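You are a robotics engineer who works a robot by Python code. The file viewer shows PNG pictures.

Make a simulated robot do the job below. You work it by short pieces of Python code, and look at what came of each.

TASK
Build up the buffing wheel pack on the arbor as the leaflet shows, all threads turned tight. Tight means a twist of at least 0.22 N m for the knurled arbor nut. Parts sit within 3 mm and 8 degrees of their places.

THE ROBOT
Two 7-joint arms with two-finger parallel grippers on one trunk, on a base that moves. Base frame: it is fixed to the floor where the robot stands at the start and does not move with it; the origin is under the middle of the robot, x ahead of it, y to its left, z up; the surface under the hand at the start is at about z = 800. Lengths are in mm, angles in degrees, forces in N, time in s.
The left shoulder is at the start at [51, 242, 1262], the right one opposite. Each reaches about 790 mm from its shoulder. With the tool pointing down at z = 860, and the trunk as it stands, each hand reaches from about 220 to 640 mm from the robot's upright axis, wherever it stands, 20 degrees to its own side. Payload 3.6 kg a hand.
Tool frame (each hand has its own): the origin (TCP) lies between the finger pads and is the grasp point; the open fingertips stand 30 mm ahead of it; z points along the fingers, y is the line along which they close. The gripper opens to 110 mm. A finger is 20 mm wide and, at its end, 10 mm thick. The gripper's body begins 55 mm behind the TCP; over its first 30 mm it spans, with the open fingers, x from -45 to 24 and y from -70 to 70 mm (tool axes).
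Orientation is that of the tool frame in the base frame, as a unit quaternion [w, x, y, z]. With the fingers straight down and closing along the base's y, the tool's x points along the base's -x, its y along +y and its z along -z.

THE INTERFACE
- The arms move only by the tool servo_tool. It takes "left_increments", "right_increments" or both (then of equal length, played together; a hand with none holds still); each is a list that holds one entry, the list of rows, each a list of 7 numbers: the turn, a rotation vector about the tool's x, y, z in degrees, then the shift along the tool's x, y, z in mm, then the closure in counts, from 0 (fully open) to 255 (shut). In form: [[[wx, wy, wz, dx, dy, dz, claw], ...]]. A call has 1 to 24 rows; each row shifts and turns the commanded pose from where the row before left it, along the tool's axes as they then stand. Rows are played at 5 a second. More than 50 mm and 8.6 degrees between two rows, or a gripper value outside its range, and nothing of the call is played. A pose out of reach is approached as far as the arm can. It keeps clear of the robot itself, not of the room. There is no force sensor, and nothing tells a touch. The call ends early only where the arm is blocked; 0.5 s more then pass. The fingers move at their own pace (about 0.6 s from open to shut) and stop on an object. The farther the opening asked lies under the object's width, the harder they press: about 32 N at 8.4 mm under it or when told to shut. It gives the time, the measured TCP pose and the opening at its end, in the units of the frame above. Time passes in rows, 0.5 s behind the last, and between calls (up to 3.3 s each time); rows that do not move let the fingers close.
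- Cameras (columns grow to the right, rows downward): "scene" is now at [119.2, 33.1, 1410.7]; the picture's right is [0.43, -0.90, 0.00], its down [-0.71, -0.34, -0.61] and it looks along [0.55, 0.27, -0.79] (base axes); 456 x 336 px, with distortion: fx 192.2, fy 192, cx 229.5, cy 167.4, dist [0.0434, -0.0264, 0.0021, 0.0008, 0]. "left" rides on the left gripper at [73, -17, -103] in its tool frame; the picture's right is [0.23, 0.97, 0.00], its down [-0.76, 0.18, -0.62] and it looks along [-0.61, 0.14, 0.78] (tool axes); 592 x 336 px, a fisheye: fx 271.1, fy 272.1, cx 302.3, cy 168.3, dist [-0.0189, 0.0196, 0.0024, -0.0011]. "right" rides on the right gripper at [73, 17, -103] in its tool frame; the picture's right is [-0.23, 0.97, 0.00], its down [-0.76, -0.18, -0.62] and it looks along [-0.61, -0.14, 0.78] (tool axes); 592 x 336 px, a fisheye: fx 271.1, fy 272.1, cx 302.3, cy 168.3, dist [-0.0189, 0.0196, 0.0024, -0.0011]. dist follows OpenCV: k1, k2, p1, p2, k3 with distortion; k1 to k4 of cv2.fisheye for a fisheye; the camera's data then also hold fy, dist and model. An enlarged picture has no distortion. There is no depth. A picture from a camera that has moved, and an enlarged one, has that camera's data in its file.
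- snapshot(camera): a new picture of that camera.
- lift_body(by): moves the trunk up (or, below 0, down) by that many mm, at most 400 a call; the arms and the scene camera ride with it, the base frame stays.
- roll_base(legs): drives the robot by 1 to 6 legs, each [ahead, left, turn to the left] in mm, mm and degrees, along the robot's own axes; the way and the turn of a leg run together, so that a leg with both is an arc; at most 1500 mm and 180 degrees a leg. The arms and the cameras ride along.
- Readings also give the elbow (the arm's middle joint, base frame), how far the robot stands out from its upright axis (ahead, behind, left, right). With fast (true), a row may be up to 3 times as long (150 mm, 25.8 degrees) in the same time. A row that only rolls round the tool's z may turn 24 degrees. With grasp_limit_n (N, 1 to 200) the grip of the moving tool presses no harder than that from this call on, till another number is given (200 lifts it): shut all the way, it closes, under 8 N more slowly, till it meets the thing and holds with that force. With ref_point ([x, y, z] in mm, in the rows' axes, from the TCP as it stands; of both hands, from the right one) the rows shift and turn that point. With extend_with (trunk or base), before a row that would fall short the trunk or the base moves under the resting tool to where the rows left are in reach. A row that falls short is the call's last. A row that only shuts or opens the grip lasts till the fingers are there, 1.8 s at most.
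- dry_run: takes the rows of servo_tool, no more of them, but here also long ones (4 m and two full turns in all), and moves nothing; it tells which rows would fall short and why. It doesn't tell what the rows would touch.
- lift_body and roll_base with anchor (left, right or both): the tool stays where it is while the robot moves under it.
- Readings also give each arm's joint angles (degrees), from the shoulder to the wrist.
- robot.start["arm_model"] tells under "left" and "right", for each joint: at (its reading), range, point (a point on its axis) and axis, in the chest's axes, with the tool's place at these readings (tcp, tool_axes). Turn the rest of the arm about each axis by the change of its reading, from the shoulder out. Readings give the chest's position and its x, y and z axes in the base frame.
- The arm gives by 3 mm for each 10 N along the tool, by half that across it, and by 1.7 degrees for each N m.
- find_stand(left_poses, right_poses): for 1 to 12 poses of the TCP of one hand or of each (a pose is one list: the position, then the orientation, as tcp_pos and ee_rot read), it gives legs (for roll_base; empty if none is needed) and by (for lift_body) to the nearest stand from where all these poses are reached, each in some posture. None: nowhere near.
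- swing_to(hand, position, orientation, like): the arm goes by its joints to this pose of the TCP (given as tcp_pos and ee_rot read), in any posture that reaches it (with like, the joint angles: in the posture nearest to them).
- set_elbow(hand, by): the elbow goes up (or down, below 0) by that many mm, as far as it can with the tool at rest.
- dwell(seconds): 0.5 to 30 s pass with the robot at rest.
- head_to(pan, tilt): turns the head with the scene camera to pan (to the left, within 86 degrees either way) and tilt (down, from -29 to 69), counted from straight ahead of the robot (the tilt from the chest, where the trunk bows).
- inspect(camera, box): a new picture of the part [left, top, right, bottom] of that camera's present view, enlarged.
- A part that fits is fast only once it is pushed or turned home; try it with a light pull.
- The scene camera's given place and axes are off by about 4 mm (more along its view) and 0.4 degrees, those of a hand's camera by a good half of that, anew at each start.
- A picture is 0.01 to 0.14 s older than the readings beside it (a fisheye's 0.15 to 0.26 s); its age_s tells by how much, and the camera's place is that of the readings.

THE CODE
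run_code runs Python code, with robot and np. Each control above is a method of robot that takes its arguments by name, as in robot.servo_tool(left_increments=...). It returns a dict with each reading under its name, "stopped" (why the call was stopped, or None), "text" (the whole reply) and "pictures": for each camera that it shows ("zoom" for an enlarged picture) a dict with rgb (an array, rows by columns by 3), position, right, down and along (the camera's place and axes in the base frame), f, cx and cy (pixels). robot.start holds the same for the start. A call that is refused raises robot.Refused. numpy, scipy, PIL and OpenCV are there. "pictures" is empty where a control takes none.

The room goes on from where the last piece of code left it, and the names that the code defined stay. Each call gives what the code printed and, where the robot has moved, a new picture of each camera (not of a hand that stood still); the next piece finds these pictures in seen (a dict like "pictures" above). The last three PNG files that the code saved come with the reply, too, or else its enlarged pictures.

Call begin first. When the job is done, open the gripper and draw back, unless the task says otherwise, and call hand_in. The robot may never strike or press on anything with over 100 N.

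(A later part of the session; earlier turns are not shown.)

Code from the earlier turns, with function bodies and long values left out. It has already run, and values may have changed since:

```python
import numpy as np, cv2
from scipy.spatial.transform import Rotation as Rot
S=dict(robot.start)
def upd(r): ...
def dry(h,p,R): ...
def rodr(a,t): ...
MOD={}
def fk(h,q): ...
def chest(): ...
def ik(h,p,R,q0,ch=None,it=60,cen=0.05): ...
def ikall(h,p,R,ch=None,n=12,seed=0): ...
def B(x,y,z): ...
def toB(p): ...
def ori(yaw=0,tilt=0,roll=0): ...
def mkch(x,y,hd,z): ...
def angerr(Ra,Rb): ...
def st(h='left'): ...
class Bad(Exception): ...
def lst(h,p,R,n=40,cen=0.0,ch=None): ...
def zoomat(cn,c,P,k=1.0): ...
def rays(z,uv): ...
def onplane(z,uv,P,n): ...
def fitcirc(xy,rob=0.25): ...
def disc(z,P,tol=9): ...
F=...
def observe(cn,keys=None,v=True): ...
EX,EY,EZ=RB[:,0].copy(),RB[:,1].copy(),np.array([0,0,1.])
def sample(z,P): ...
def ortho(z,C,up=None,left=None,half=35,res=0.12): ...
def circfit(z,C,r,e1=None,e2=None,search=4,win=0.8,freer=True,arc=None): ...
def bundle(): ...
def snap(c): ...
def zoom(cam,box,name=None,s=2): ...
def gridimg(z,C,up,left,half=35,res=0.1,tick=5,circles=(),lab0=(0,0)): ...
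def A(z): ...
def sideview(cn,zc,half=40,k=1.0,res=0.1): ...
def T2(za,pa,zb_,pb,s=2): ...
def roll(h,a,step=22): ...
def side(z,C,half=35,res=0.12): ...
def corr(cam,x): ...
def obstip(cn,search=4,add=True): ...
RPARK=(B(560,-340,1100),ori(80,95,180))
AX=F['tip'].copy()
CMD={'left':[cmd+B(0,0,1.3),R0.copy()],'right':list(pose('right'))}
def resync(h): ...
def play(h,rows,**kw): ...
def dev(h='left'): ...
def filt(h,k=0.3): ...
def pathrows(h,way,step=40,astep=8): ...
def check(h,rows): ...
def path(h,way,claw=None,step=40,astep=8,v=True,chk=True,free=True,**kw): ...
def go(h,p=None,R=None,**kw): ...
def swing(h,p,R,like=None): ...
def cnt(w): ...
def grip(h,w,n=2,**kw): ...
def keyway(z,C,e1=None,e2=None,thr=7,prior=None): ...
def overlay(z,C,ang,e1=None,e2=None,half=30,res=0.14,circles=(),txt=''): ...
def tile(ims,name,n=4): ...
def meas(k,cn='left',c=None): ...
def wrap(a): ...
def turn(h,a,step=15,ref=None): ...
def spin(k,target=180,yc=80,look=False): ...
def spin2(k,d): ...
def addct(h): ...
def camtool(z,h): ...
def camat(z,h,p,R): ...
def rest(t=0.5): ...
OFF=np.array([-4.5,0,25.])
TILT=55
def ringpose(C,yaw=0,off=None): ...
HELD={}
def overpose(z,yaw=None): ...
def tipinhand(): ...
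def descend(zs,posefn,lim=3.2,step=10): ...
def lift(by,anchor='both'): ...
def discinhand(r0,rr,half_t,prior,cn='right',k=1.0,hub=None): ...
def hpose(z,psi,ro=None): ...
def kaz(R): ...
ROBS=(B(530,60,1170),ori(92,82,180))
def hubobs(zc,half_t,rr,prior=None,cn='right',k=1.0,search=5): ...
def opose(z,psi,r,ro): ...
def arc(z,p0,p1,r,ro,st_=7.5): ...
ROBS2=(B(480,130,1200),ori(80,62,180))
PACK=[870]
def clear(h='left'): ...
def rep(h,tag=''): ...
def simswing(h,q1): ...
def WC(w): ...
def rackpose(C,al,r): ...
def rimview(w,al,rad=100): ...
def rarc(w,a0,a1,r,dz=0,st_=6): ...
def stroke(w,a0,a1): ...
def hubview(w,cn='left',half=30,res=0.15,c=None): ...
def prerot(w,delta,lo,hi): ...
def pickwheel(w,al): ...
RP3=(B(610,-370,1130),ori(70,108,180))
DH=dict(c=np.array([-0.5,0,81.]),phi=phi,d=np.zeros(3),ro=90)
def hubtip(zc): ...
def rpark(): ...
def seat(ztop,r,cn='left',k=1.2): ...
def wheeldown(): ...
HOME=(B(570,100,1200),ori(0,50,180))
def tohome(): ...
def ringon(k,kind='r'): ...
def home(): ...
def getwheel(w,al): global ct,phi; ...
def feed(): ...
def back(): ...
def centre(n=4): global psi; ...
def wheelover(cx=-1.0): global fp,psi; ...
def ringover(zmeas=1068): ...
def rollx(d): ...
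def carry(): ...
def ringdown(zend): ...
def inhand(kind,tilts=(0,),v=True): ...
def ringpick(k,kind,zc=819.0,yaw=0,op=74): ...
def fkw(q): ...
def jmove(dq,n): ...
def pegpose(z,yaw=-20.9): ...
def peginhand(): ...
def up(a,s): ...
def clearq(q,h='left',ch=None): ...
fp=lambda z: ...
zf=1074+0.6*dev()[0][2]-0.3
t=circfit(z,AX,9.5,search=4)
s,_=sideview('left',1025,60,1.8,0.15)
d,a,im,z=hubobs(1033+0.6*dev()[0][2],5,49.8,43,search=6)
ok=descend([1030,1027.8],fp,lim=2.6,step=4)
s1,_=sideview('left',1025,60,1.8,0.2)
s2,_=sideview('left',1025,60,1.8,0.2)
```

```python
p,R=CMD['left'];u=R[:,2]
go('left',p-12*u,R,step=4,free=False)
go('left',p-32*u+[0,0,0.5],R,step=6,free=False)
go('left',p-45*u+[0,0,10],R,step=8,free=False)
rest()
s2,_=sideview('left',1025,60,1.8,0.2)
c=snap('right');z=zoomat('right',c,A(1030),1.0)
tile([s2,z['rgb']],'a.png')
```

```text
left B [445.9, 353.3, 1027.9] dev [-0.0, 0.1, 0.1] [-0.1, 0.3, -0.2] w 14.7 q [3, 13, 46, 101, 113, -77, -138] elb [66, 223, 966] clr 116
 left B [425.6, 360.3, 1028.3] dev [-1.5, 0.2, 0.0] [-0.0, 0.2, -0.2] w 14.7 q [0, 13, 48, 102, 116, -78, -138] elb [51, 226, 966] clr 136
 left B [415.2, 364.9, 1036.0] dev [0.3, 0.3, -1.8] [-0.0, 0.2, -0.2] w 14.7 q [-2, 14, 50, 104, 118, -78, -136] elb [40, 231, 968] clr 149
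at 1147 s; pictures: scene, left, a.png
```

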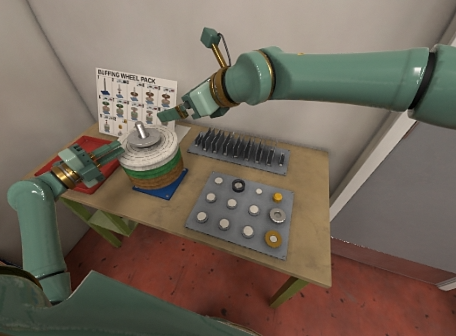

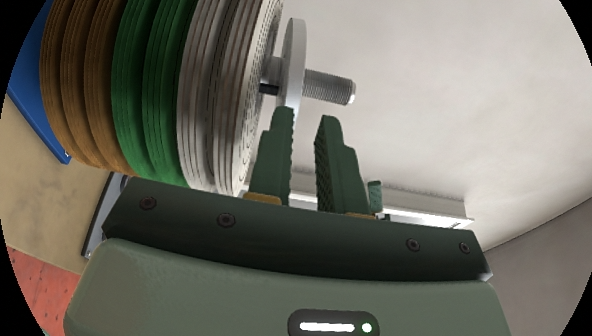

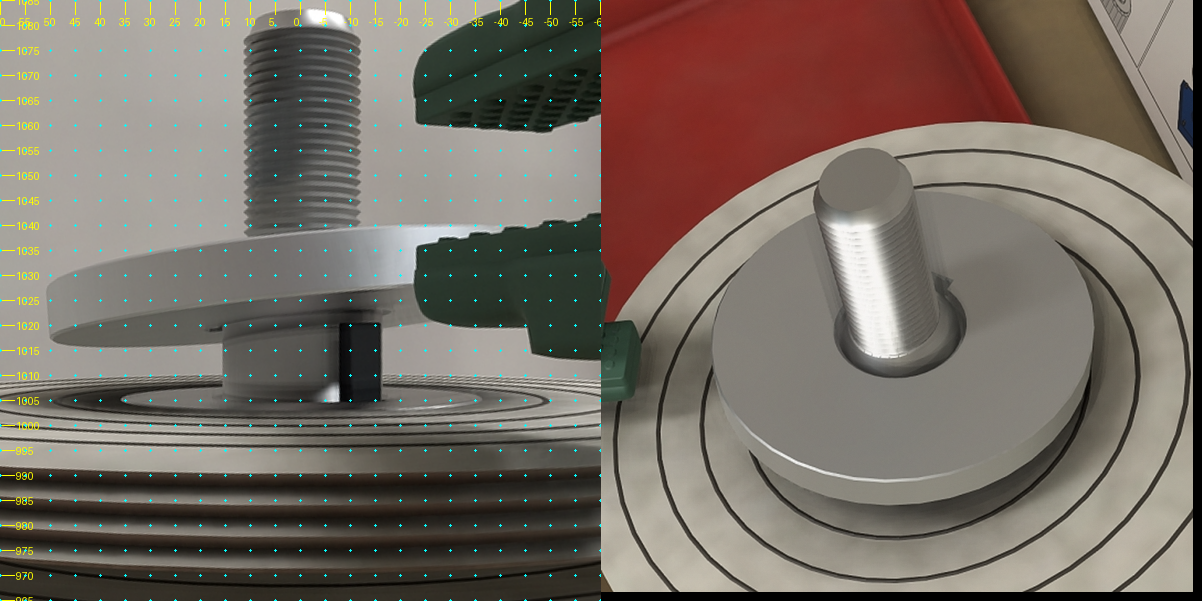

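```python
back()
print(MOD['left']['rg'].tolist())
for nm,P in [('RPARK',RPARK),('ROBS',ROBS),('ROBS2',ROBS2),('RP3',RP3)]: print(nm,toB(P[0]).round(),toB(P[1][:,2]).round(2),toB(P[1][:,0]).round(2))
for z in (1040,1080,1130,1160):
    q,ok,mg=ik('left',A(z),ori(90,0,180),[86,60,-65,80,131,-134,-35]);print(z,ok,round(mg),np.round(q).astype(int).tolist(),clearq(q))
```

```text
left B [499.3, 259.8, 1218.1] dev [-0.7, -0.2, -1.9] [-0.3, 0.1, -0.1] w 49.9 q [17, 43, 21, 125, 84, -76, -72] elb [133, 353, 1054] clr 192
[[499, 262, 1219], [521, 206, 1217], [535, 157, 1215], [544, 120, 1211], [551, 97, 1207], [558, 91, 1203], [566, 101, 1204]]
swing left B [570.0, 99.6, 1201.1] dev [0.0, -0.4, 1.1] [0.1, 0.1, -0.3] w 49.9 q [81, 46, -62, 115, 77, -104, -88] elb [291, 336, 1226] clr 192
[[-66.0, 170.0], [-23.0, 147.0], [-147.0, 147.0], [2.0, 144.0], [-164.0, 164.0], [-164.0, 164.0], [-172.0, 172.0]]
RPARK [ 560. -340. 1100.] [0.17 0.98 0.09] [-0.02 -0.09  1.  ]
ROBS [ 530.   60. 1170.] [-0.03  0.99 -0.14] [-0.    0.14  0.99]
ROBS2 [ 480.  130. 1200.] [ 0.15  0.87 -0.47] [0.08 0.46 0.88]
RP3 [ 610. -370. 1130.] [0.33 0.89 0.31] [-0.11 -0.29  0.95]
1040 True 46 [78, 60, -71, 80, 118, -113, -35] (102, array([ 230.,  390., 1222.]), array([ 512.,  328., 1230.]))
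1080 True 40 [86, 61, -76, 80, 124, -117, -32] (140, array([ 231.,  392., 1245.]), array([ 512.,  328., 1270.]))
1130 True 32 [97, 61, -83, 79, 132, -123, -29] (187, array([ 233.,  391., 1276.]), array([ 512.,  328., 1320.]))
1160 True 27 [104, 60, -88, 78, 137, -126, -28] (215, array([ 235.,  388., 1295.]), array([ 512.,  328., 1350.]))
at 1155 s; pictures: scene, right, left
```

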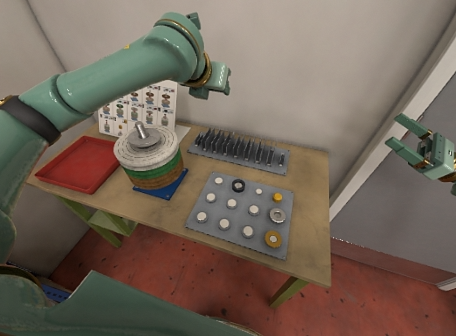

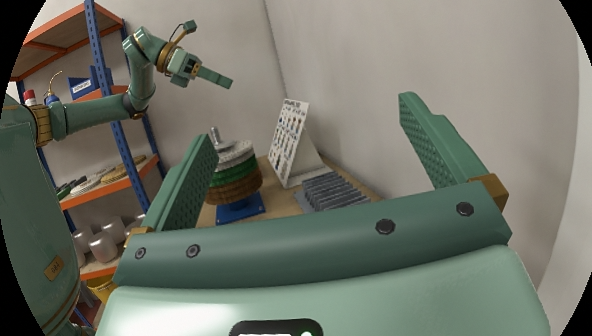

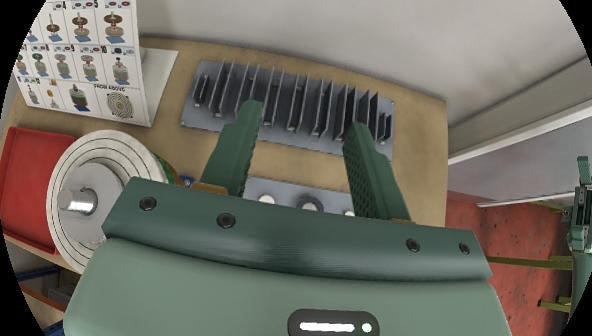

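```python
path('left',[(B(550,200,1180),ori(25,28,180)),(B(520,290,1160),ori(60,8,180)),(A(1140),ori(90,0,180))],claw=0,step=30)
path('right',[RPARK,ROBS,ROBS2],v=False)
go('left',A(1110),ori(90,0,180),step=15);rest()
c=snap('left');z=zoomat('left',c,A(1045),1.5)
t=circfit(z,AX,9.5,search=5);print('tip',t and (toB(t[0]-AX),t[1:]))
c=snap('right');z2=zoomat('right',c,A(1070),2.0)
tile([z['rgb'],z2['rgb']],'a.png')
```

```text
left B [510.9, 329.2, 1139.5] dev [-1.5, 1.3, -0.5] [0.1, -0.1, 0.4] w 110.2 q [96, 61, -79, 80, 133, -126, -26] elb [232, 388, 1275] clr 191
 left B [510.9, 326.9, 1110.0] dev [-1.6, -1.0, 0.0] [0.1, -0.1, 0.2] w 110.2 q [92, 61, -78, 81, 129, -122, -29] elb [232, 395, 1261] clr 164
tip (array([-1.59, -1.54,  0.  ]), (9.459288256308145, 0.8777777777777778))
at 1164 s; pictures: scene, right, left, a.png
```

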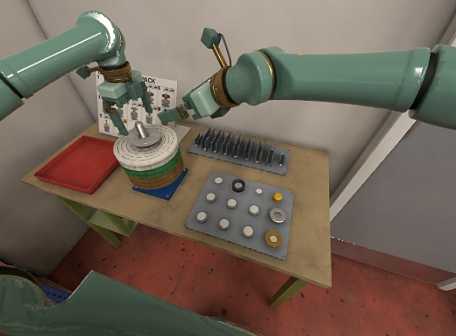

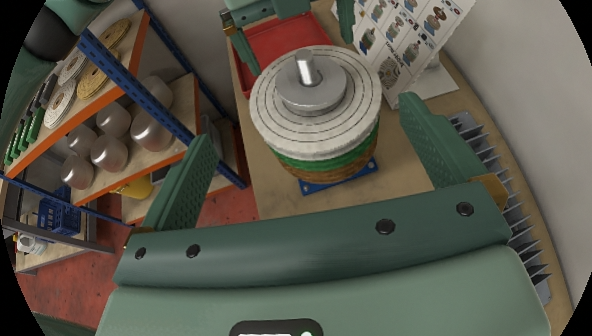

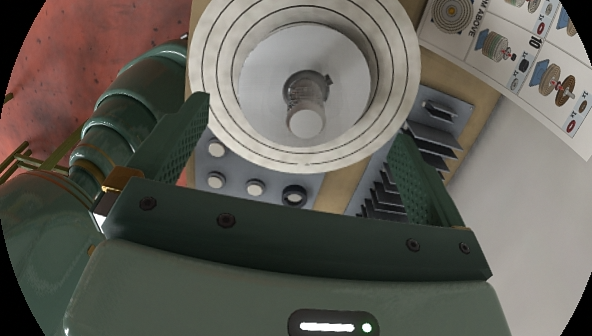

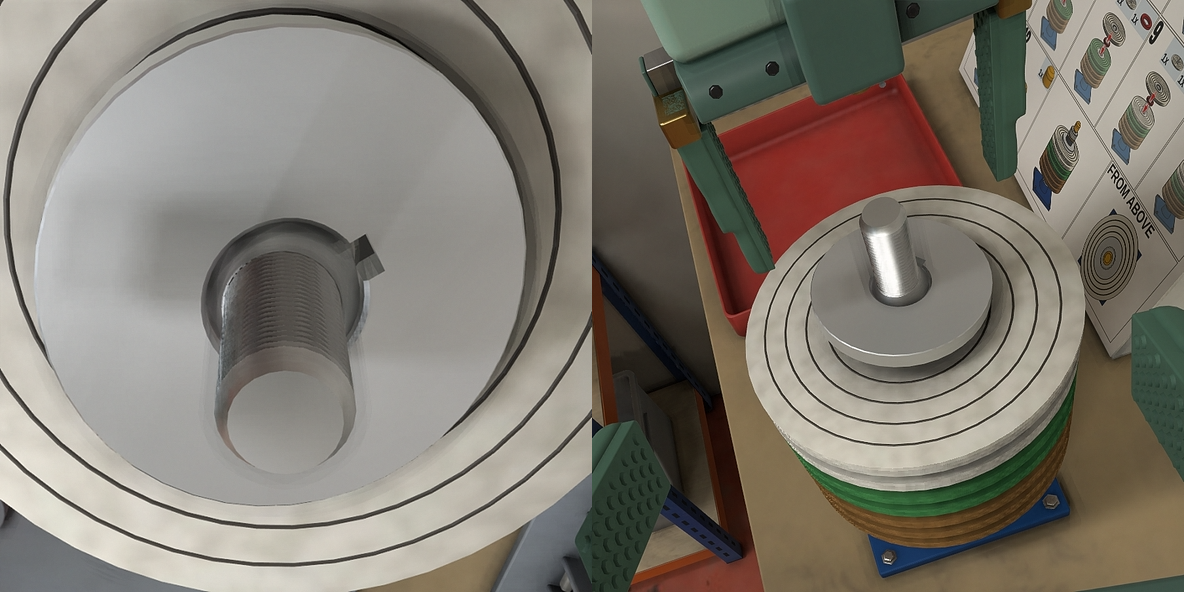

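```python
VD=np.zeros(3)
def vpose(z,yaw): return A(z)+VD,ori(yaw,0,180)
ok=descend([1085,1068,1060,1054,1049],lambda z:vpose(z,90),lim=3.0,step=10);rest()
c=snap('right');z2=zoomat('right',c,A(1030),1.3)
c=snap('left');z=zoomat('left',c,A(1030),2.5)
tile([z['rgb'],z2['rgb']],'a.png')
```

```text
1085 [0.0, -1.2, 0.1] [0.2, -0.0, 0.2] [88, 61, -78, 81, 125, -117, -31]
1068 [0.4, 0.2, -0.1] [0.2, -0.0, 0.2] [86, 61, -78, 81, 123, -114, -33]
1060 [1.3, 0.4, -0.3] [0.1, -0.1, 0.2] [85, 61, -77, 81, 122, -113, -34]
1054 [-0.1, -0.0, -0.2] [0.2, -0.0, 0.2] [84, 61, -77, 81, 121, -112, -34]
1049 [2.2, -1.7, 0.0] [0.1, -0.1, 0.2] [83, 61, -77, 80, 120, -111, -35]
at 1168 s; pictures: scene, left, a.png
```

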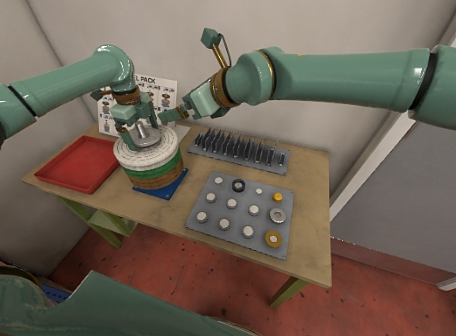

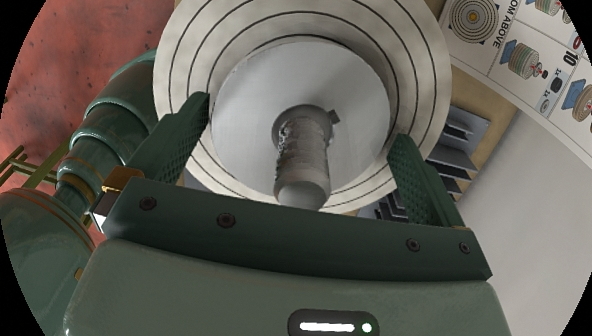

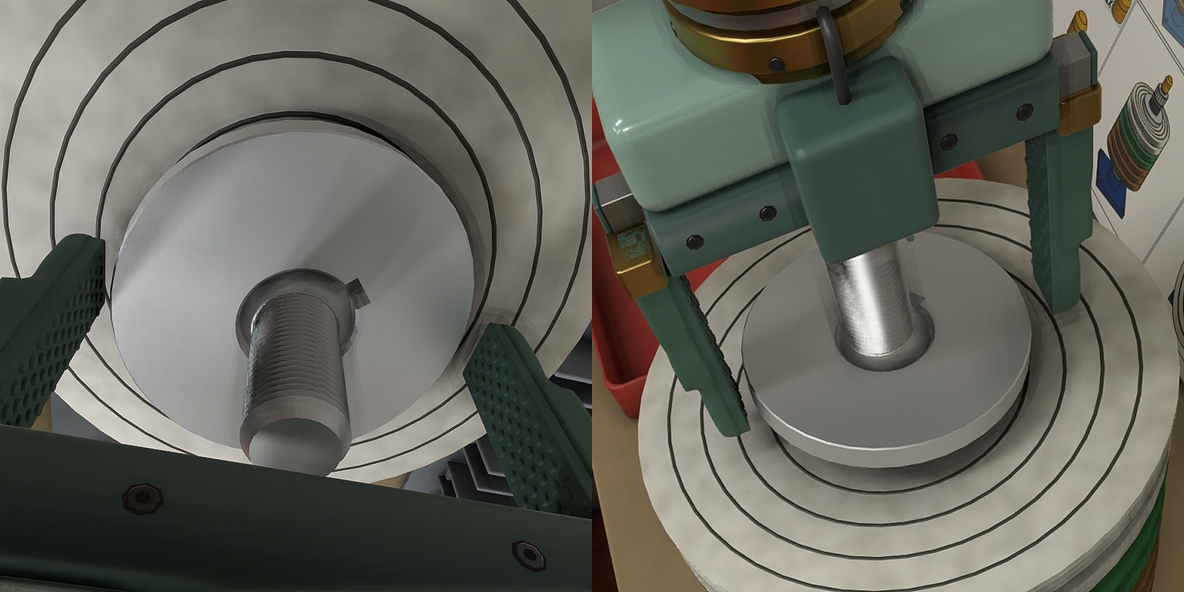

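```python
go('left',*vpose(1047,90),step=5,free=False)
w=grip('left',0,3);print('w',w);rest();rep('left')
def flobs(zt,prior,k=2.4):
    p,R=CMD['left'];c=camtool(snap('left'),'left');C0=np.array([0,0,p[2]-zt])
    z=camtool(zoomat('left',c,C0,k),'left');e1,e2=R.T@EX,R.T@EY
    d=circfit(z,C0,49.6,e1,e2,search=4,win=1.0)
    z=camtool(zoomat('left',c,C0,1.2),'left')
    a,s=keyway(z,d[0],e1,e2,prior=prior)
    print('flange rel',toB(R@(d[0]-C0)),round(d[1],2),round(d[2],2),'key az',round(a,1),round(s,2))
    return a,d,overlay(z,d[0],a,e1,e2,half=30,res=0.1,circles=[17])
a,d,im=flobs(1031.5,43)
c=snap('right');z2=zoomat('right',c,A(1030),1.3)
tile([im,z2['rgb']],'a.png')
```

```text
left B [512.9, 327.2, 1046.1] dev [0.5, -0.7, -0.9] [0.1, -0.1, 0.2] w 110.2 q [83, 61, -77, 80, 120, -111, -35] elb [231, 389, 1236] clr 106
w 99.6
 left B [512.8, 328.0, 1046.0] dev [0.4, 0.1, -1.0] [-0.1, 0.3, 0.2] w 99.6 q [83, 61, -77, 80, 120, -112, -35] elb [231, 389, 1236] clr 107
flange rel [1.02 3.88 0.  ] 49.53 0.28 key az 46.7 0.14
at 1170 s; pictures: scene, left, a.png
```

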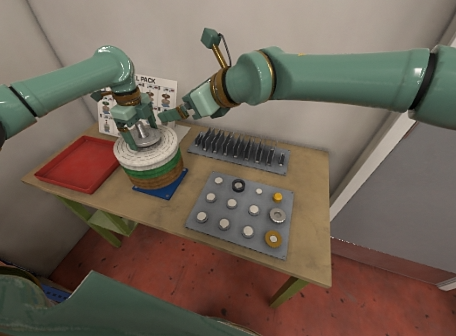

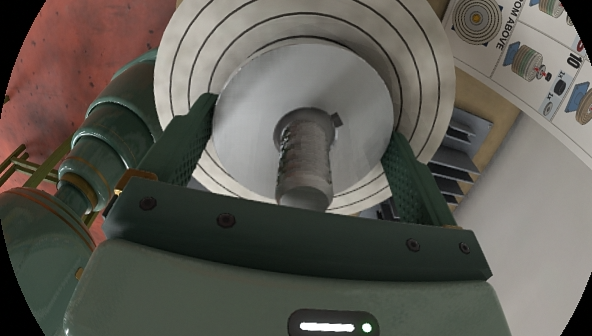

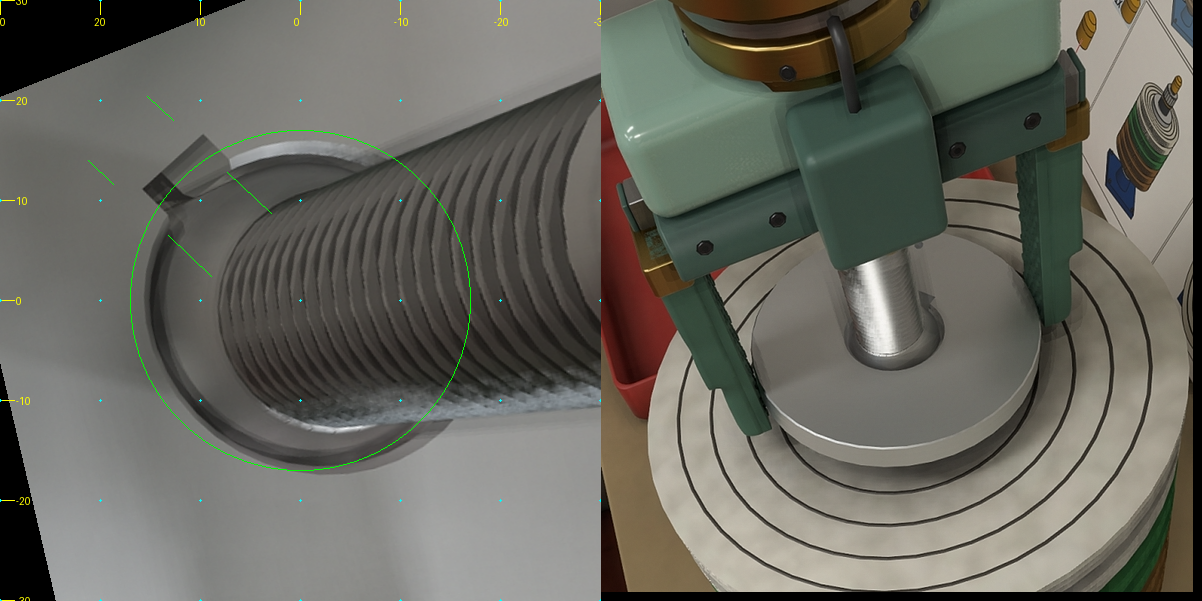

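```python
def tiltfit(z,C,r,txs=np.arange(-8,9,2),tys=np.arange(-6,7,3),e=(None,None,None),search=5):
    ex,ey,ez=(EX,EY,EZ) if e[0] is None else e
    res=[]
    for tx in txs:
        for ty in tys:
            e1=np.cos(np.radians(tx))*ex+np.sin(np.radians(tx))*ez
            e2=np.cos(np.radians(ty))*ey+np.sin(np.radians(ty))*ez;e2=e2-(e2@e1)*e1;e2/=np.linalg.norm(e2)
            d=circfit(z,C,r,e1,e2,search=search,win=1.0)
            if d: res.append((d[2],tx,ty,d,e1,e2))
    res.sort(key=lambda x:-x[0])
    for x in res[:4]: print(round(x[0],2),'tx',x[1],'ty',x[2],toB(x[3][0]-C).round(1),round(x[3][1],2))
    return res[0]
import time;t0=time.time()
b=tiltfit(z2,A(1031),49.6,txs=np.arange(-8,3,2),tys=(-3,0,3));print(time.time()-t0)
c=snap('left');zl=zoomat('left',c,A(1031),2.4)
b2=tiltfit(zl,A(1031),49.6,txs=np.arange(-8,3,2),tys=(-3,0,3))
tile([overlay(z2,b[3][0],None,b[4],b[5],half=58,res=0.16,circles=[b[3][1],17.5]),overlay(zl,b2[3][0],None,b2[4],b2[5],half=58,res=0.16,circles=[b2[3][1],17.5])],'a.png')
```

```text
0.43 tx -6 ty 0 [-0.   0.5  0. ] 49.78
0.42 tx -6 ty 3 [-1.6 -5.  -0.1] 49.95
0.36 tx -8 ty 0 [-0.6  0.   0.1] 49.44
0.34 tx -8 ty -3 [-0.9 -1.7  0.2] 49.67
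4.7479939460754395
0.47 tx -8 ty 0 [-0.4  0.8  0.1] 49.36
0.42 tx -8 ty -3 [-0.3  2.9 -0.1] 49.7
0.37 tx -6 ty 0 [-1.5  0.9  0.2] 49.69
0.36 tx -4 ty -3 [-2.7  2.3  0.1] 49.28
at 1170 s; pictures: a.png
```

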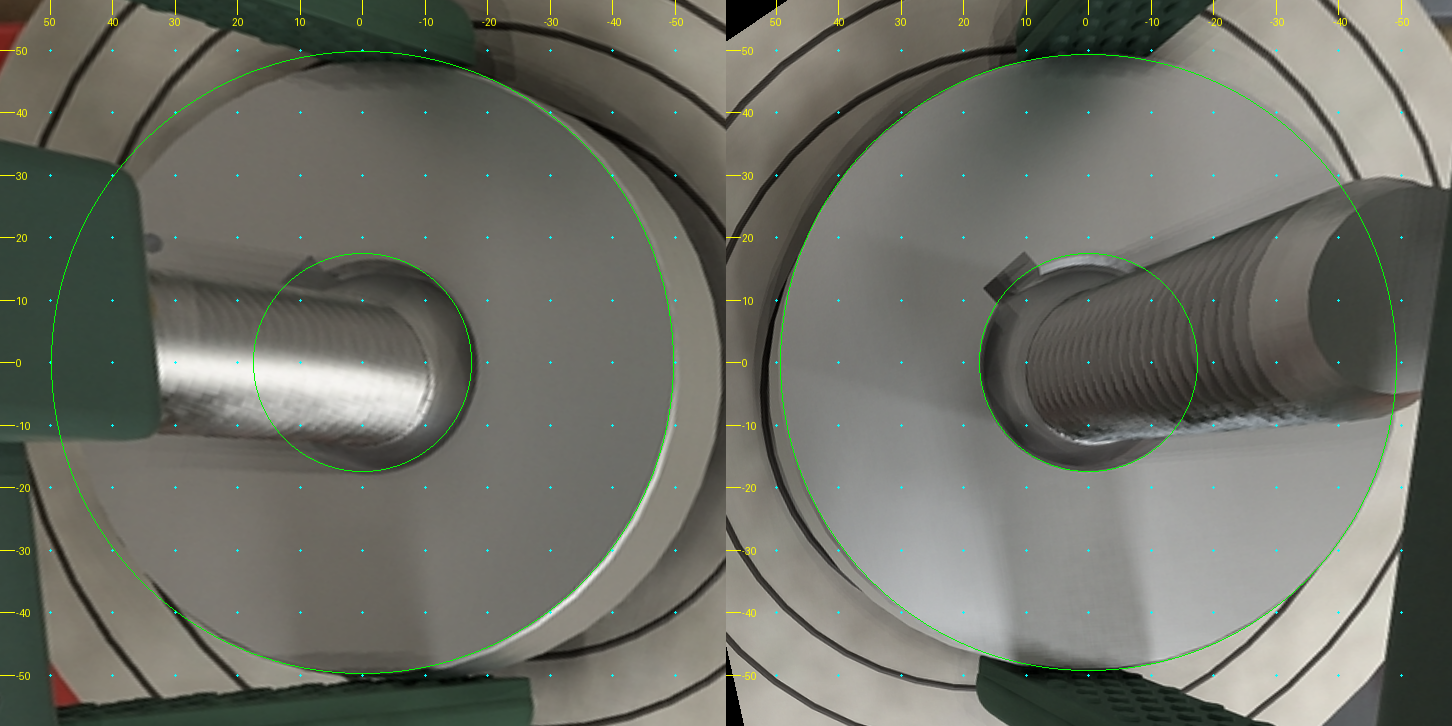

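```python
grip('left',110,3);rest()
c=snap('left');zl=zoomat('left',c,A(1031),2.4)
def rimpts(z,C,r,e1,e2,win=1.5):
    th=np.radians(np.arange(0,360,2.));d=np.arange(-win,win+.001,0.05)
    U=np.cos(th)[:,None]*e1+np.sin(th)[:,None]*e2
    P=C+(r+d)[:,None,None]*U[None]
    im=np.nan_to_num(sample(z,P));im=cv2.GaussianBlur(im.astype(np.float32),(0,0),sigmaX=0.5,sigmaY=2.0)
    g=np.linalg.norm(np.gradient(im,axis=0),axis=2);j=g.argmax(0);ok=(j>2)&(j<len(d)-3)&(g.max(0)>0.4)
    return P[j,np.arange(len(th))][ok]
from scipy.optimize import least_squares
def fit3(z,C,r,e1,e2,fixr=True):
    o=z['position'];n0=np.cross(e1,e2)
    for win in (1.5,0.8):
        D=rimpts(z,C,r,e1,e2,win)-o
        def f(x):
            n=n0+x[3]*e1+x[4]*e2;n/=np.linalg.norm(n);c=C+x[:3]
            X=o+D*(((c-o)@n)/(D@n))[:,None];return np.linalg.norm(X-c,axis=1)-r
        s=least_squares(f,np.zeros(5),loss='cauchy',f_scale=0.12,x_scale=[1,1,1,.02,.02]);x=s.x
        n0=n0+x[3]*e1+x[4]*e2;n0/=np.linalg.norm(n0);C=C+x[:3];e1=e1-(e1@n0)*n0;e1/=np.linalg.norm(e1);e2=np.cross(n0,e1)
        inl=(np.abs(s.fun)<0.2).sum()/180
    return C,n0,e1,e2,inl
for tx in(-6,-8,-10):
    e1=np.cos(np.radians(tx))*EX+np.sin(np.radians(tx))*EZ
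    d=circfit(zl,A(1031),49.6,e1,EY,search=5,win=1.0)
    C,n,e1,e2,inl=fit3(zl,d[0],49.5,e1,EY);print(tx,toB(C-AX),np.degrees(np.arcsin([n@EX,n@EY])).round(1),round(inl,2))
tile([overlay(zl,C,None,e1,e2,half=56,res=0.1,circles=[49.5,17.5])],'a.png');rep('left')
```

```text
-6 [ -0.97  -1.85 -49.06] [7.5 1.1] 0.72
-8 [ -0.95  -1.84 -49.03] [7.6 1.1] 0.73
-10 [ -0.96  -1.83 -49.03] [7.6 1.1] 0.71
 left B [514.2, 327.3, 1047.2] dev [1.7, -0.6, 0.2] [0.1, -0.2, 0.2] w 109.9 q [83, 61, -77, 80, 120, -111, -35] elb [231, 389, 1236] clr 107
at 1171 s; pictures: scene, left, a.png
```

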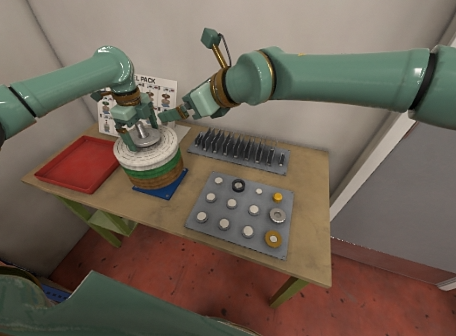

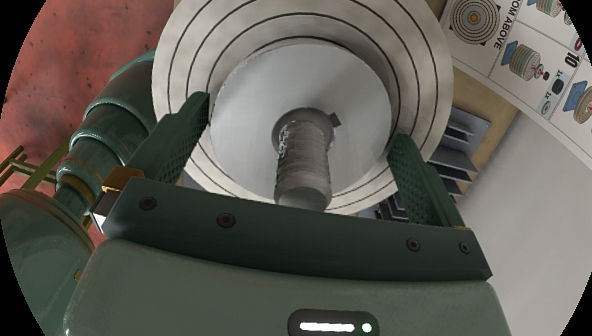

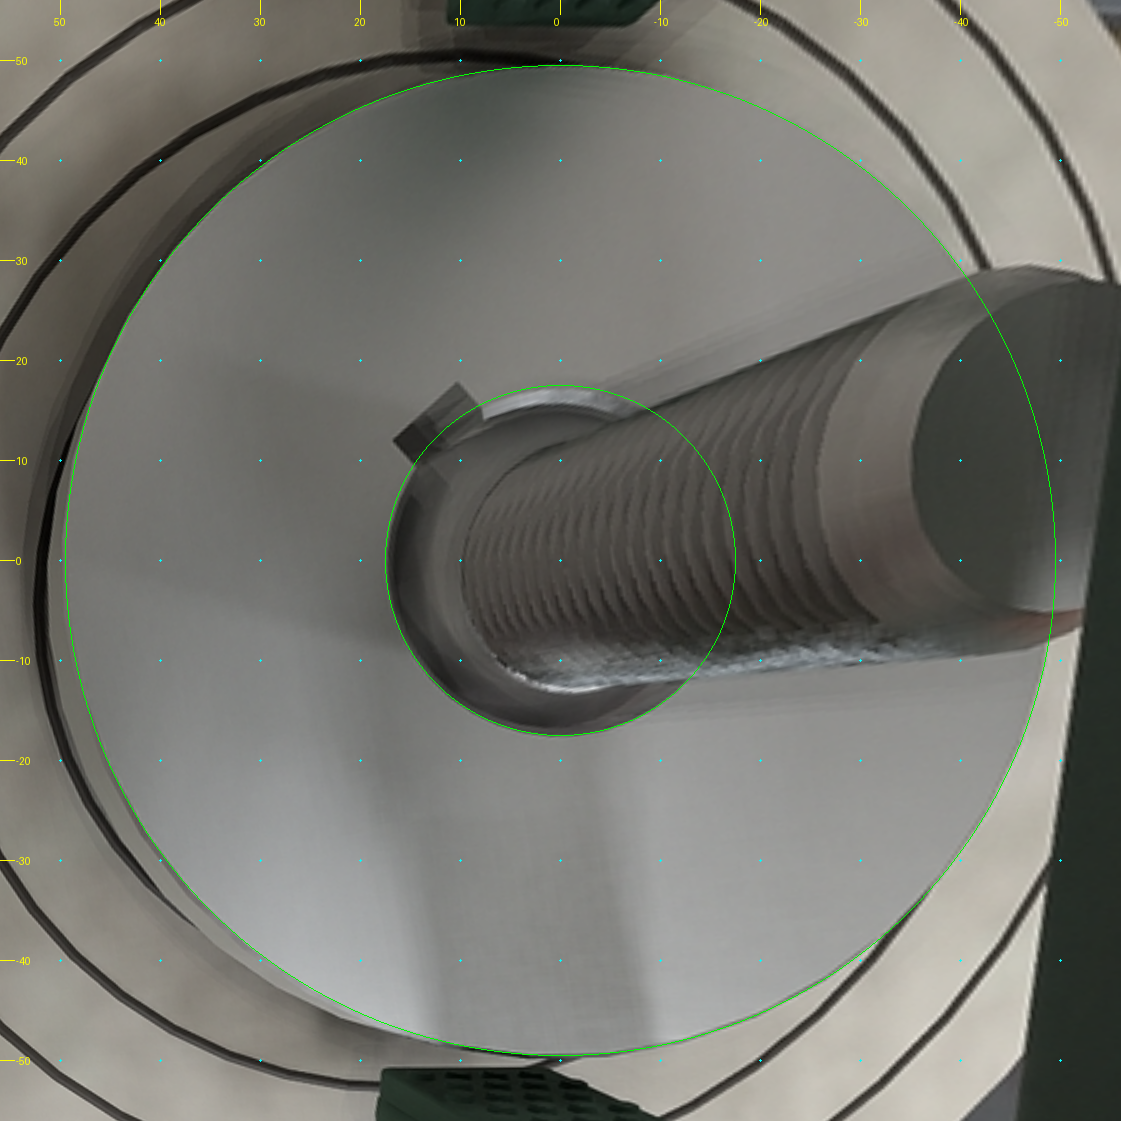

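```python
VD=B(-1.3,-0.7,0)
Rt=Rot.from_rotvec(np.cross(EZ,n)/np.linalg.norm(np.cross(EZ,n))*np.arccos(n@EZ)).as_matrix()
Cm=A(1025)+VD
go('left',Cm+22.5*n,Rt@ori(90,0,180),step=4,astep=2,free=False);rest()
w=grip('left',0,3);print('w',w);rest();rep('left')
go('left',*vpose(1025+2.3+1.2+22.5,90),step=3,astep=1.5,free=False);rest()
def flfit(zt,prior,k=2.4,r=49.5):
    p,R=CMD['left'];c=camtool(snap('left'),'left');C0=np.array([0,0,zt])
    z=camtool(zoomat('left',c,C0,k),'left');e1,e2=R.T@EX,R.T@EY
    d=circfit(z,C0,r,e1,e2,search=4,win=1.0)
    C,n,e1,e2,inl=fit3(z,d[0],r,e1,e2)
    z=camtool(zoomat('left',c,C0,1.2),'left')
    a,s=keyway(z,C,e1,e2,prior=prior)
    print('flange top in tool',C.round(2),'bench rel',toB(R@(C-C0)),'tilt',np.degrees(np.arcsin([(R@n)@EX,(R@n)@EY])).round(1),round(inl,2),'key az',round(a,1),round(s,2))
    return a,C,R@n,overlay(z,C,a,e1,e2,half=30,res=0.1,circles=[17.5])
a,Cf,nf,im=flfit(17.5,43)
c=snap('right');z2=zoomat('right',c,A(1030),1.3)
tile([im,z2['rgb']],'a.png')
```

```text
left B [514.4, 327.5, 1046.8] dev [0.3, -0.1, -0.5] [-0.3, 0.1, 0.2] w 109.9 q [85, 56, -80, 71, 129, -120, -34] elb [252, 373, 1235] clr 105
w 99.3
 left B [515.4, 326.7, 1047.4] dev [1.3, -0.9, 0.1] [-0.6, 0.2, 0.2] w 99.3 q [85, 56, -80, 71, 129, -120, -34] elb [252, 373, 1235] clr 105
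 left B [511.7, 327.3, 1049.8] dev [0.6, 0.1, -1.2] [0.0, 0.2, -0.2] w 99.3 q [83, 61, -77, 81, 120, -112, -35] elb [229, 395, 1236] clr 110
flange top in tool [ 2.59  0.43 17.72] bench rel [ 0.43  2.59 -0.22] tilt [-0.5  0.2] 0.74 key az 44.4 0.31
at 1177 s; pictures: scene, left, a.png
```

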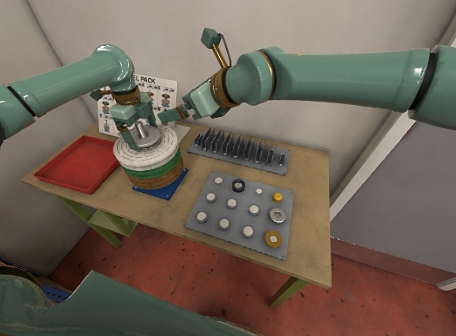

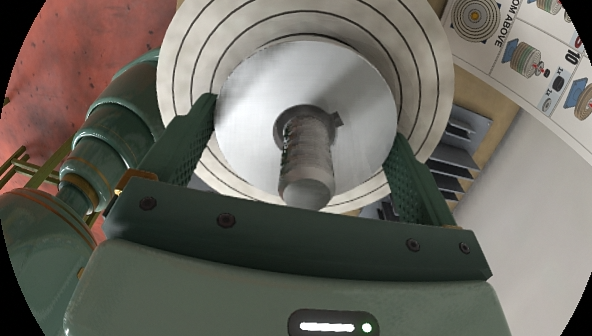

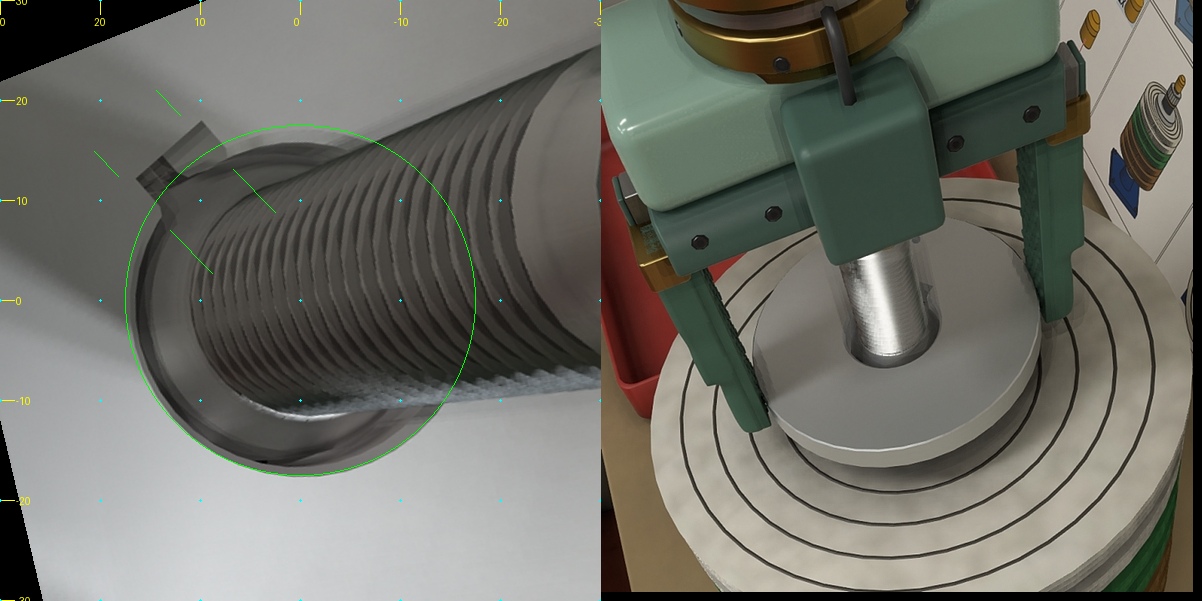

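```python
cf=np.array([2.0,0.2,0])
P0=CMD['left'][0]+CMD['left'][1]@cf;print(toB(P0-AX))
def cpose(z,yaw,c=None,P=None):
    R=ori(yaw,0,180);P=P0 if P is None else P;return np.array([P[0],P[1],z])-R@(cf if c is None else c),R
yawF=90+180-44.2
for y in (120,150,180,205,yawF):
    go('left',*cpose(1051.3,y),astep=6,free=False,v=False);d,aa=dev();print(y,d.round(1),aa.round(1),np.round(S['left_joint angles']).astype(int).tolist())
    if np.hypot(d[0],d[1])>4.5 or abs(aa).max()>2: raise Bad('dev')
rest()
a,Cf,nf,im=flfit(17.5,180)
c=snap('right');z2=zoomat('right',c,A(1030),1.3)
tile([im,z2['rgb']],'a.png')
```

```text
[ -1.1    1.3  -28.04]
120 [ 0.7 -1.  -1.2] [ 0.1  0.1 -0. ] [85, 61, -80, 80, 121, -111, -5]
150 [ 1.1 -1.1 -1.4] [-0.  -0.1  0.1] [89, 62, -86, 80, 122, -107, 23]
180 [ 0.8 -1.3 -2.9] [-0.1  0.2  0. ] [92, 61, -89, 80, 122, -106, 52]
205 [ 0.1 -0.8 -0.7] [ 0.  -0.1  0.2] [93, 62, -92, 80, 123, -105, 77]
225.8 [ 1.3 -1.  -1.8] [-0.   0.1  0.1] [95, 62, -94, 80, 123, -104, 97]
flange top in tool [ 2.27  0.1  17.68] bench rel [-1.65 -1.56 -0.18] tilt [ 1.1 -0.6] 0.59 key az 177.5 1.0
at 1184 s; pictures: scene, left, a.png
```

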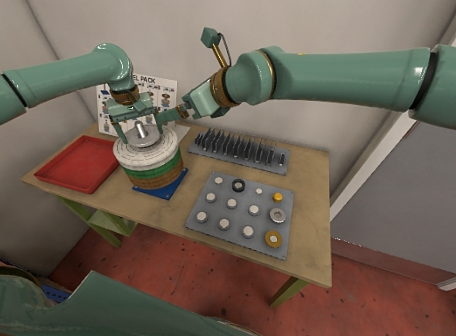

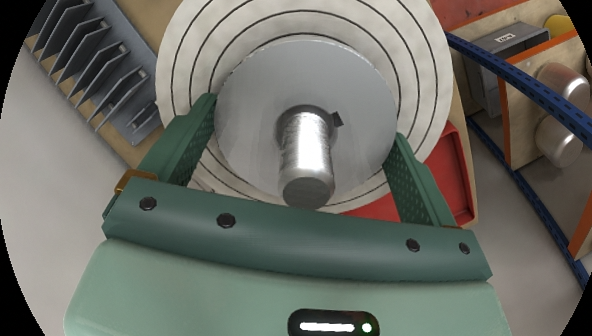

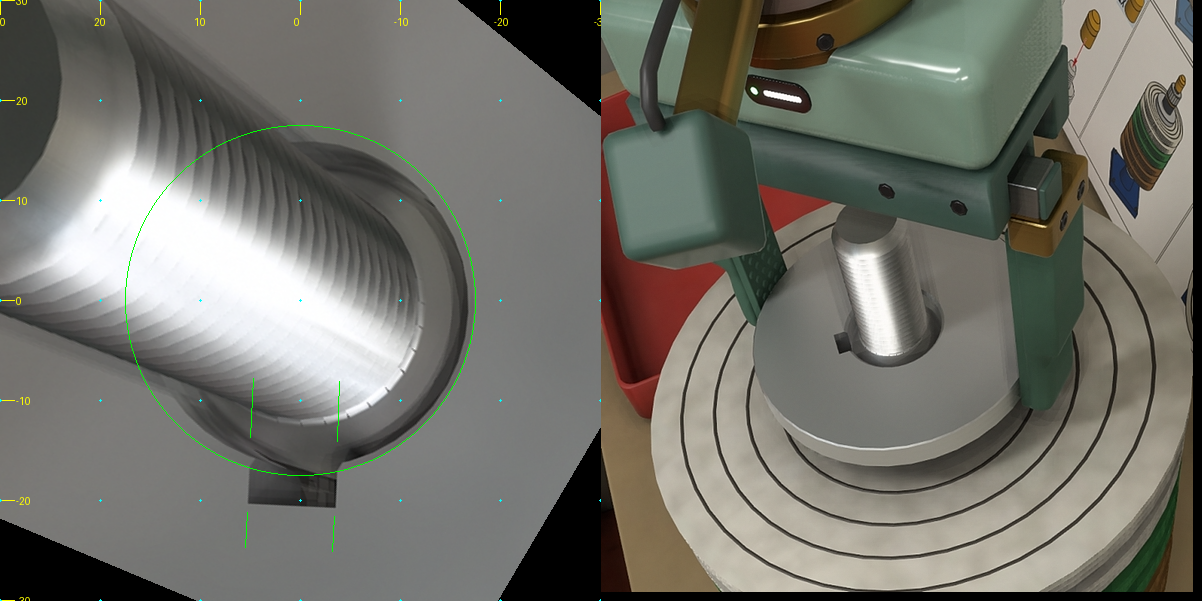

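```python
P0=P0+B(0.7,-0.8,0);yawF+=2.3
go('left',*cpose(1052,yawF),free=False,v=False)
ok=descend([1049,1047,1045,1043,1041,1039],lambda z:cpose(z,yawF),lim=1.6,step=3);rest()
a,Cf,nf,im=flfit(17.5,180)
c=snap('right');z2=zoomat('right',c,A(1020),1.0)
tile([im,z2['rgb']],'a.png');print(ok);rep('left')
```

```text
1049 [1.2, -0.2, 0.2] [-0.0, 0.1, -0.1] [95, 61, -94, 80, 123, -104, 99]
1047 [1.5, 0.5, 0.0] [-0.1, 0.2, -0.1] [94, 61, -94, 80, 123, -104, 99]
1045 [2.2, -0.5, -0.7] [0.0, 0.3, -0.1] [94, 61, -94, 80, 123, -103, 99]
1043 [1.0, -0.6, -1.9] [0.0, 0.3, -0.1] [94, 61, -94, 80, 122, -103, 98]
1041 [0.4, -0.2, -0.7] [0.0, 0.3, -0.1] [94, 61, -94, 80, 122, -102, 98]
1039 [1.1, -1.2, -1.4] [-0.1, 0.2, -0.1] [93, 61, -94, 80, 122, -102, 98]
flange top in tool [ 2.38 -0.15 17.52] bench rel [-1.48 -1.88 -0.02] tilt [ 1.4 -0.7] 0.67 key az 179.4 0.97
True
 left B [514.6, 328.6, 1037.6] dev [1.1, -1.2, -1.4] [0.0, 0.3, -0.1] w 99.3 q [93, 61, -94, 80, 122, -102, 98] elb [235, 395, 1255] clr 99
at 1188 s; pictures: scene, left, a.png
```

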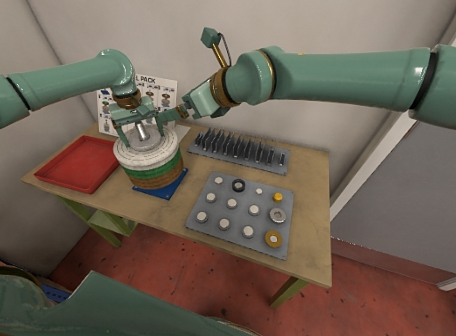

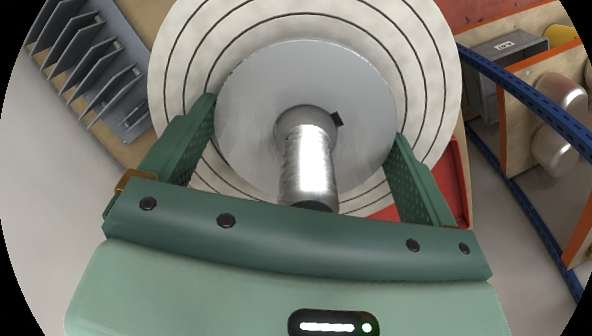

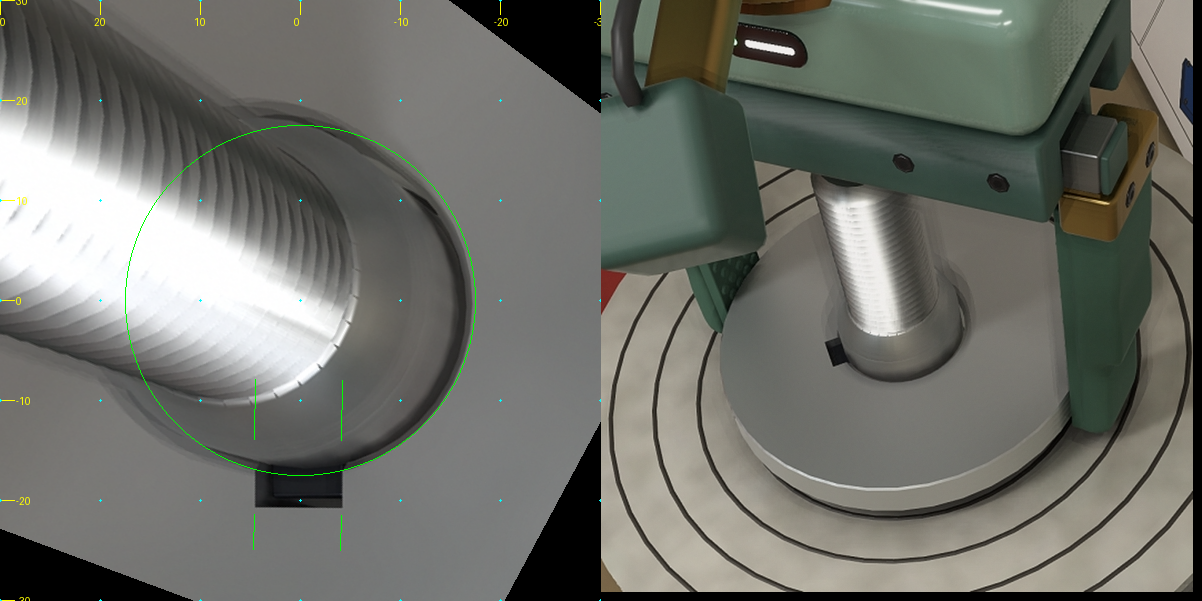

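```python
go('left',*cpose(1037.5,yawF),free=False,v=False)
grip('left',110,3)
go('left',*cpose(1060,yawF),step=8,v=False)
go('left',*cpose(1120,yawF),step=20);rest()
c=snap('left');zl=zoomat('left',c,A(1015),1.6)
d=circfit(zl,A(1015),49.5,search=5,win=1.0);C,n,e1,e2,inl=fit3(zl,d[0],49.5,EX,EY);print(toB(C-AX)+[0,0,1079],np.degrees(np.arcsin([n@EX,n@EY])).round(1),round(inl,2))
c=snap('right');z2=zoomat('right',c,A(1020),1.0)
tile([zl['rgb'],z2['rgb']],'a.png')
```

```text
left B [515.8, 329.4, 1121.5] dev [2.3, -0.4, 1.5] [0.0, -0.1, -0.1] w 110.0 q [104, 61, -95, 79, 132, -115, 104] elb [230, 389, 1289] clr 178
[  -0.8     0.71 1014.76] [-0.6 -0.7] 0.78
at 1192 s; pictures: scene, left, a.png
```

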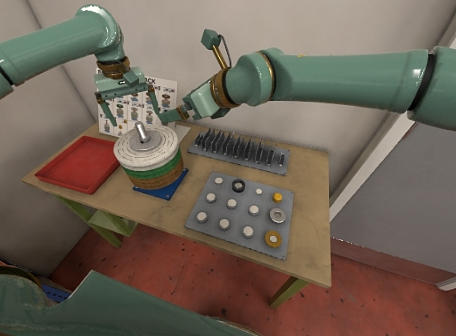

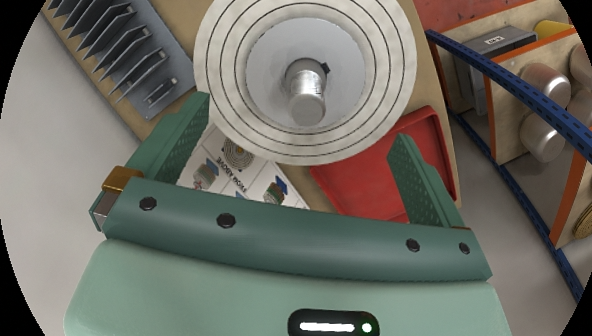

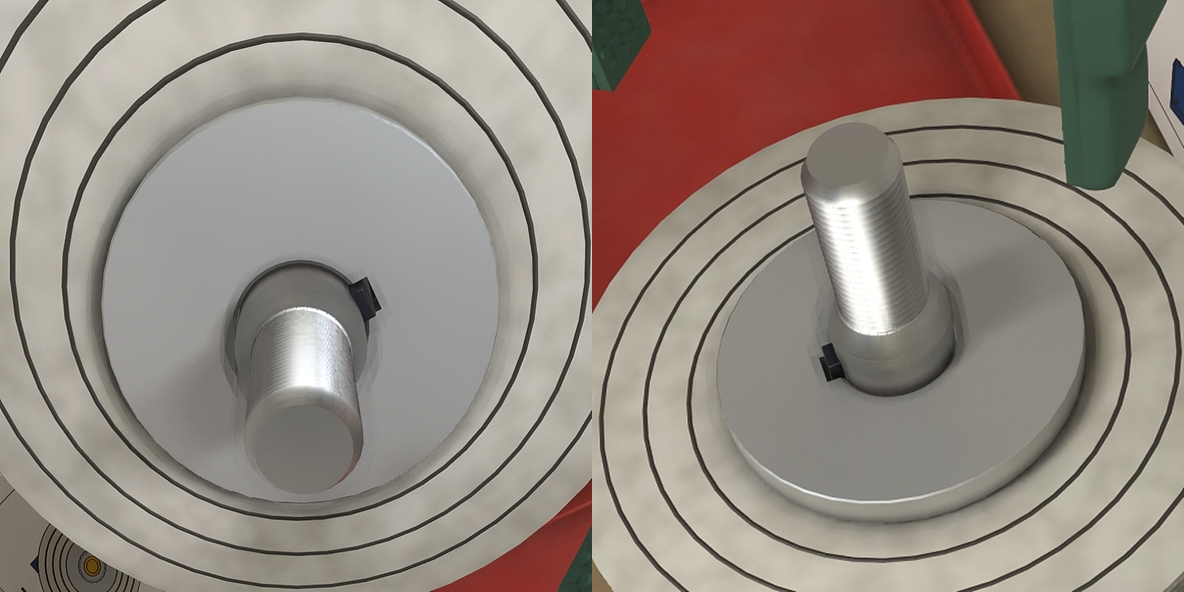

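```python
PACK[0]=1015
rpark()
go('left',A(1140),ori(yawF,0,180),v=False)
turn('left',60-yawF,step=22)
path('left',[(B(520,290,1165),ori(40,12,180)),(B(550,200,1185),ori(15,32,180)),HOME],claw=cnt(74),step=30)
q=S['left_joint angles']
if q[1]>85 or q[5]>0: raise Bad('branch')
print(toB(F['k2']),TILT,OFF)
e=toB(S['left_elbow'])[2]
if e>1240: upd(robot.set_elbow(hand='left',by=float(1220-e)));rep('left')
go('left',B(540,40,1020),ori(0,55,180))
ims=ringpick('k2','k',zc=819.5);print(HELD['yaw'],HELD['tilt'],HELD['c']);tile(ims,'a.png')
```

```text
left B [569.8, 98.6, 1201.0] dev [-0.2, -1.4, 1.0] [0.1, 0.3, 0.3] w 74.1 q [72, 41, -50, 114, 76, -113, -89] elb [295, 317, 1188] clr 154
[567.2  18.1 828.2] 55 [-4.5  0.  25. ]
 left B [541.8, 39.9, 1019.1] dev [1.8, -0.1, -0.9] [-0.3, -0.2, -0.0] w 74.1 q [51, 37, -65, 116, 35, -94, -83] elb [255, 301, 1089] clr 118
 left B [549.4, 18.4, 926.1] dev [0.1, 0.3, -1.4] [-0.2, -0.1, 0.0] w 74.1 q [46, 31, -72, 102, 19, -81, -81] elb [249, 269, 1061] clr 114
 left B [548.9, 18.1, 837.1] dev [-0.4, -0.0, -0.4] [-0.2, 0.1, 0.0] w 74.1 q [42, 27, -76, 87, 5, -67, -76] elb [239, 251, 1034] clr 123
inhand rel [ 0.82 -0.63] r 25.63 0.72 tilt 0 key 180.0 0.76
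width 51.2 (array([0.28, 0.38, 1.38]), array([0.11, 0.28, 0.13]))
 left B [550.4, 17.6, 928.5] dev [0.3, 0.4, 1.0] [0.1, 0.3, 0.0] w 51.2 q [46, 30, -71, 102, 20, -82, -82] elb [249, 266, 1060] clr 115
inhand rel [-0.71 -0.03] r 25.6 0.9 tilt 0 key 180.2 0.85
-0.25 0 [-5.73  0.03 24.99]
at 1211 s; pictures: scene, right, left, a.png
```

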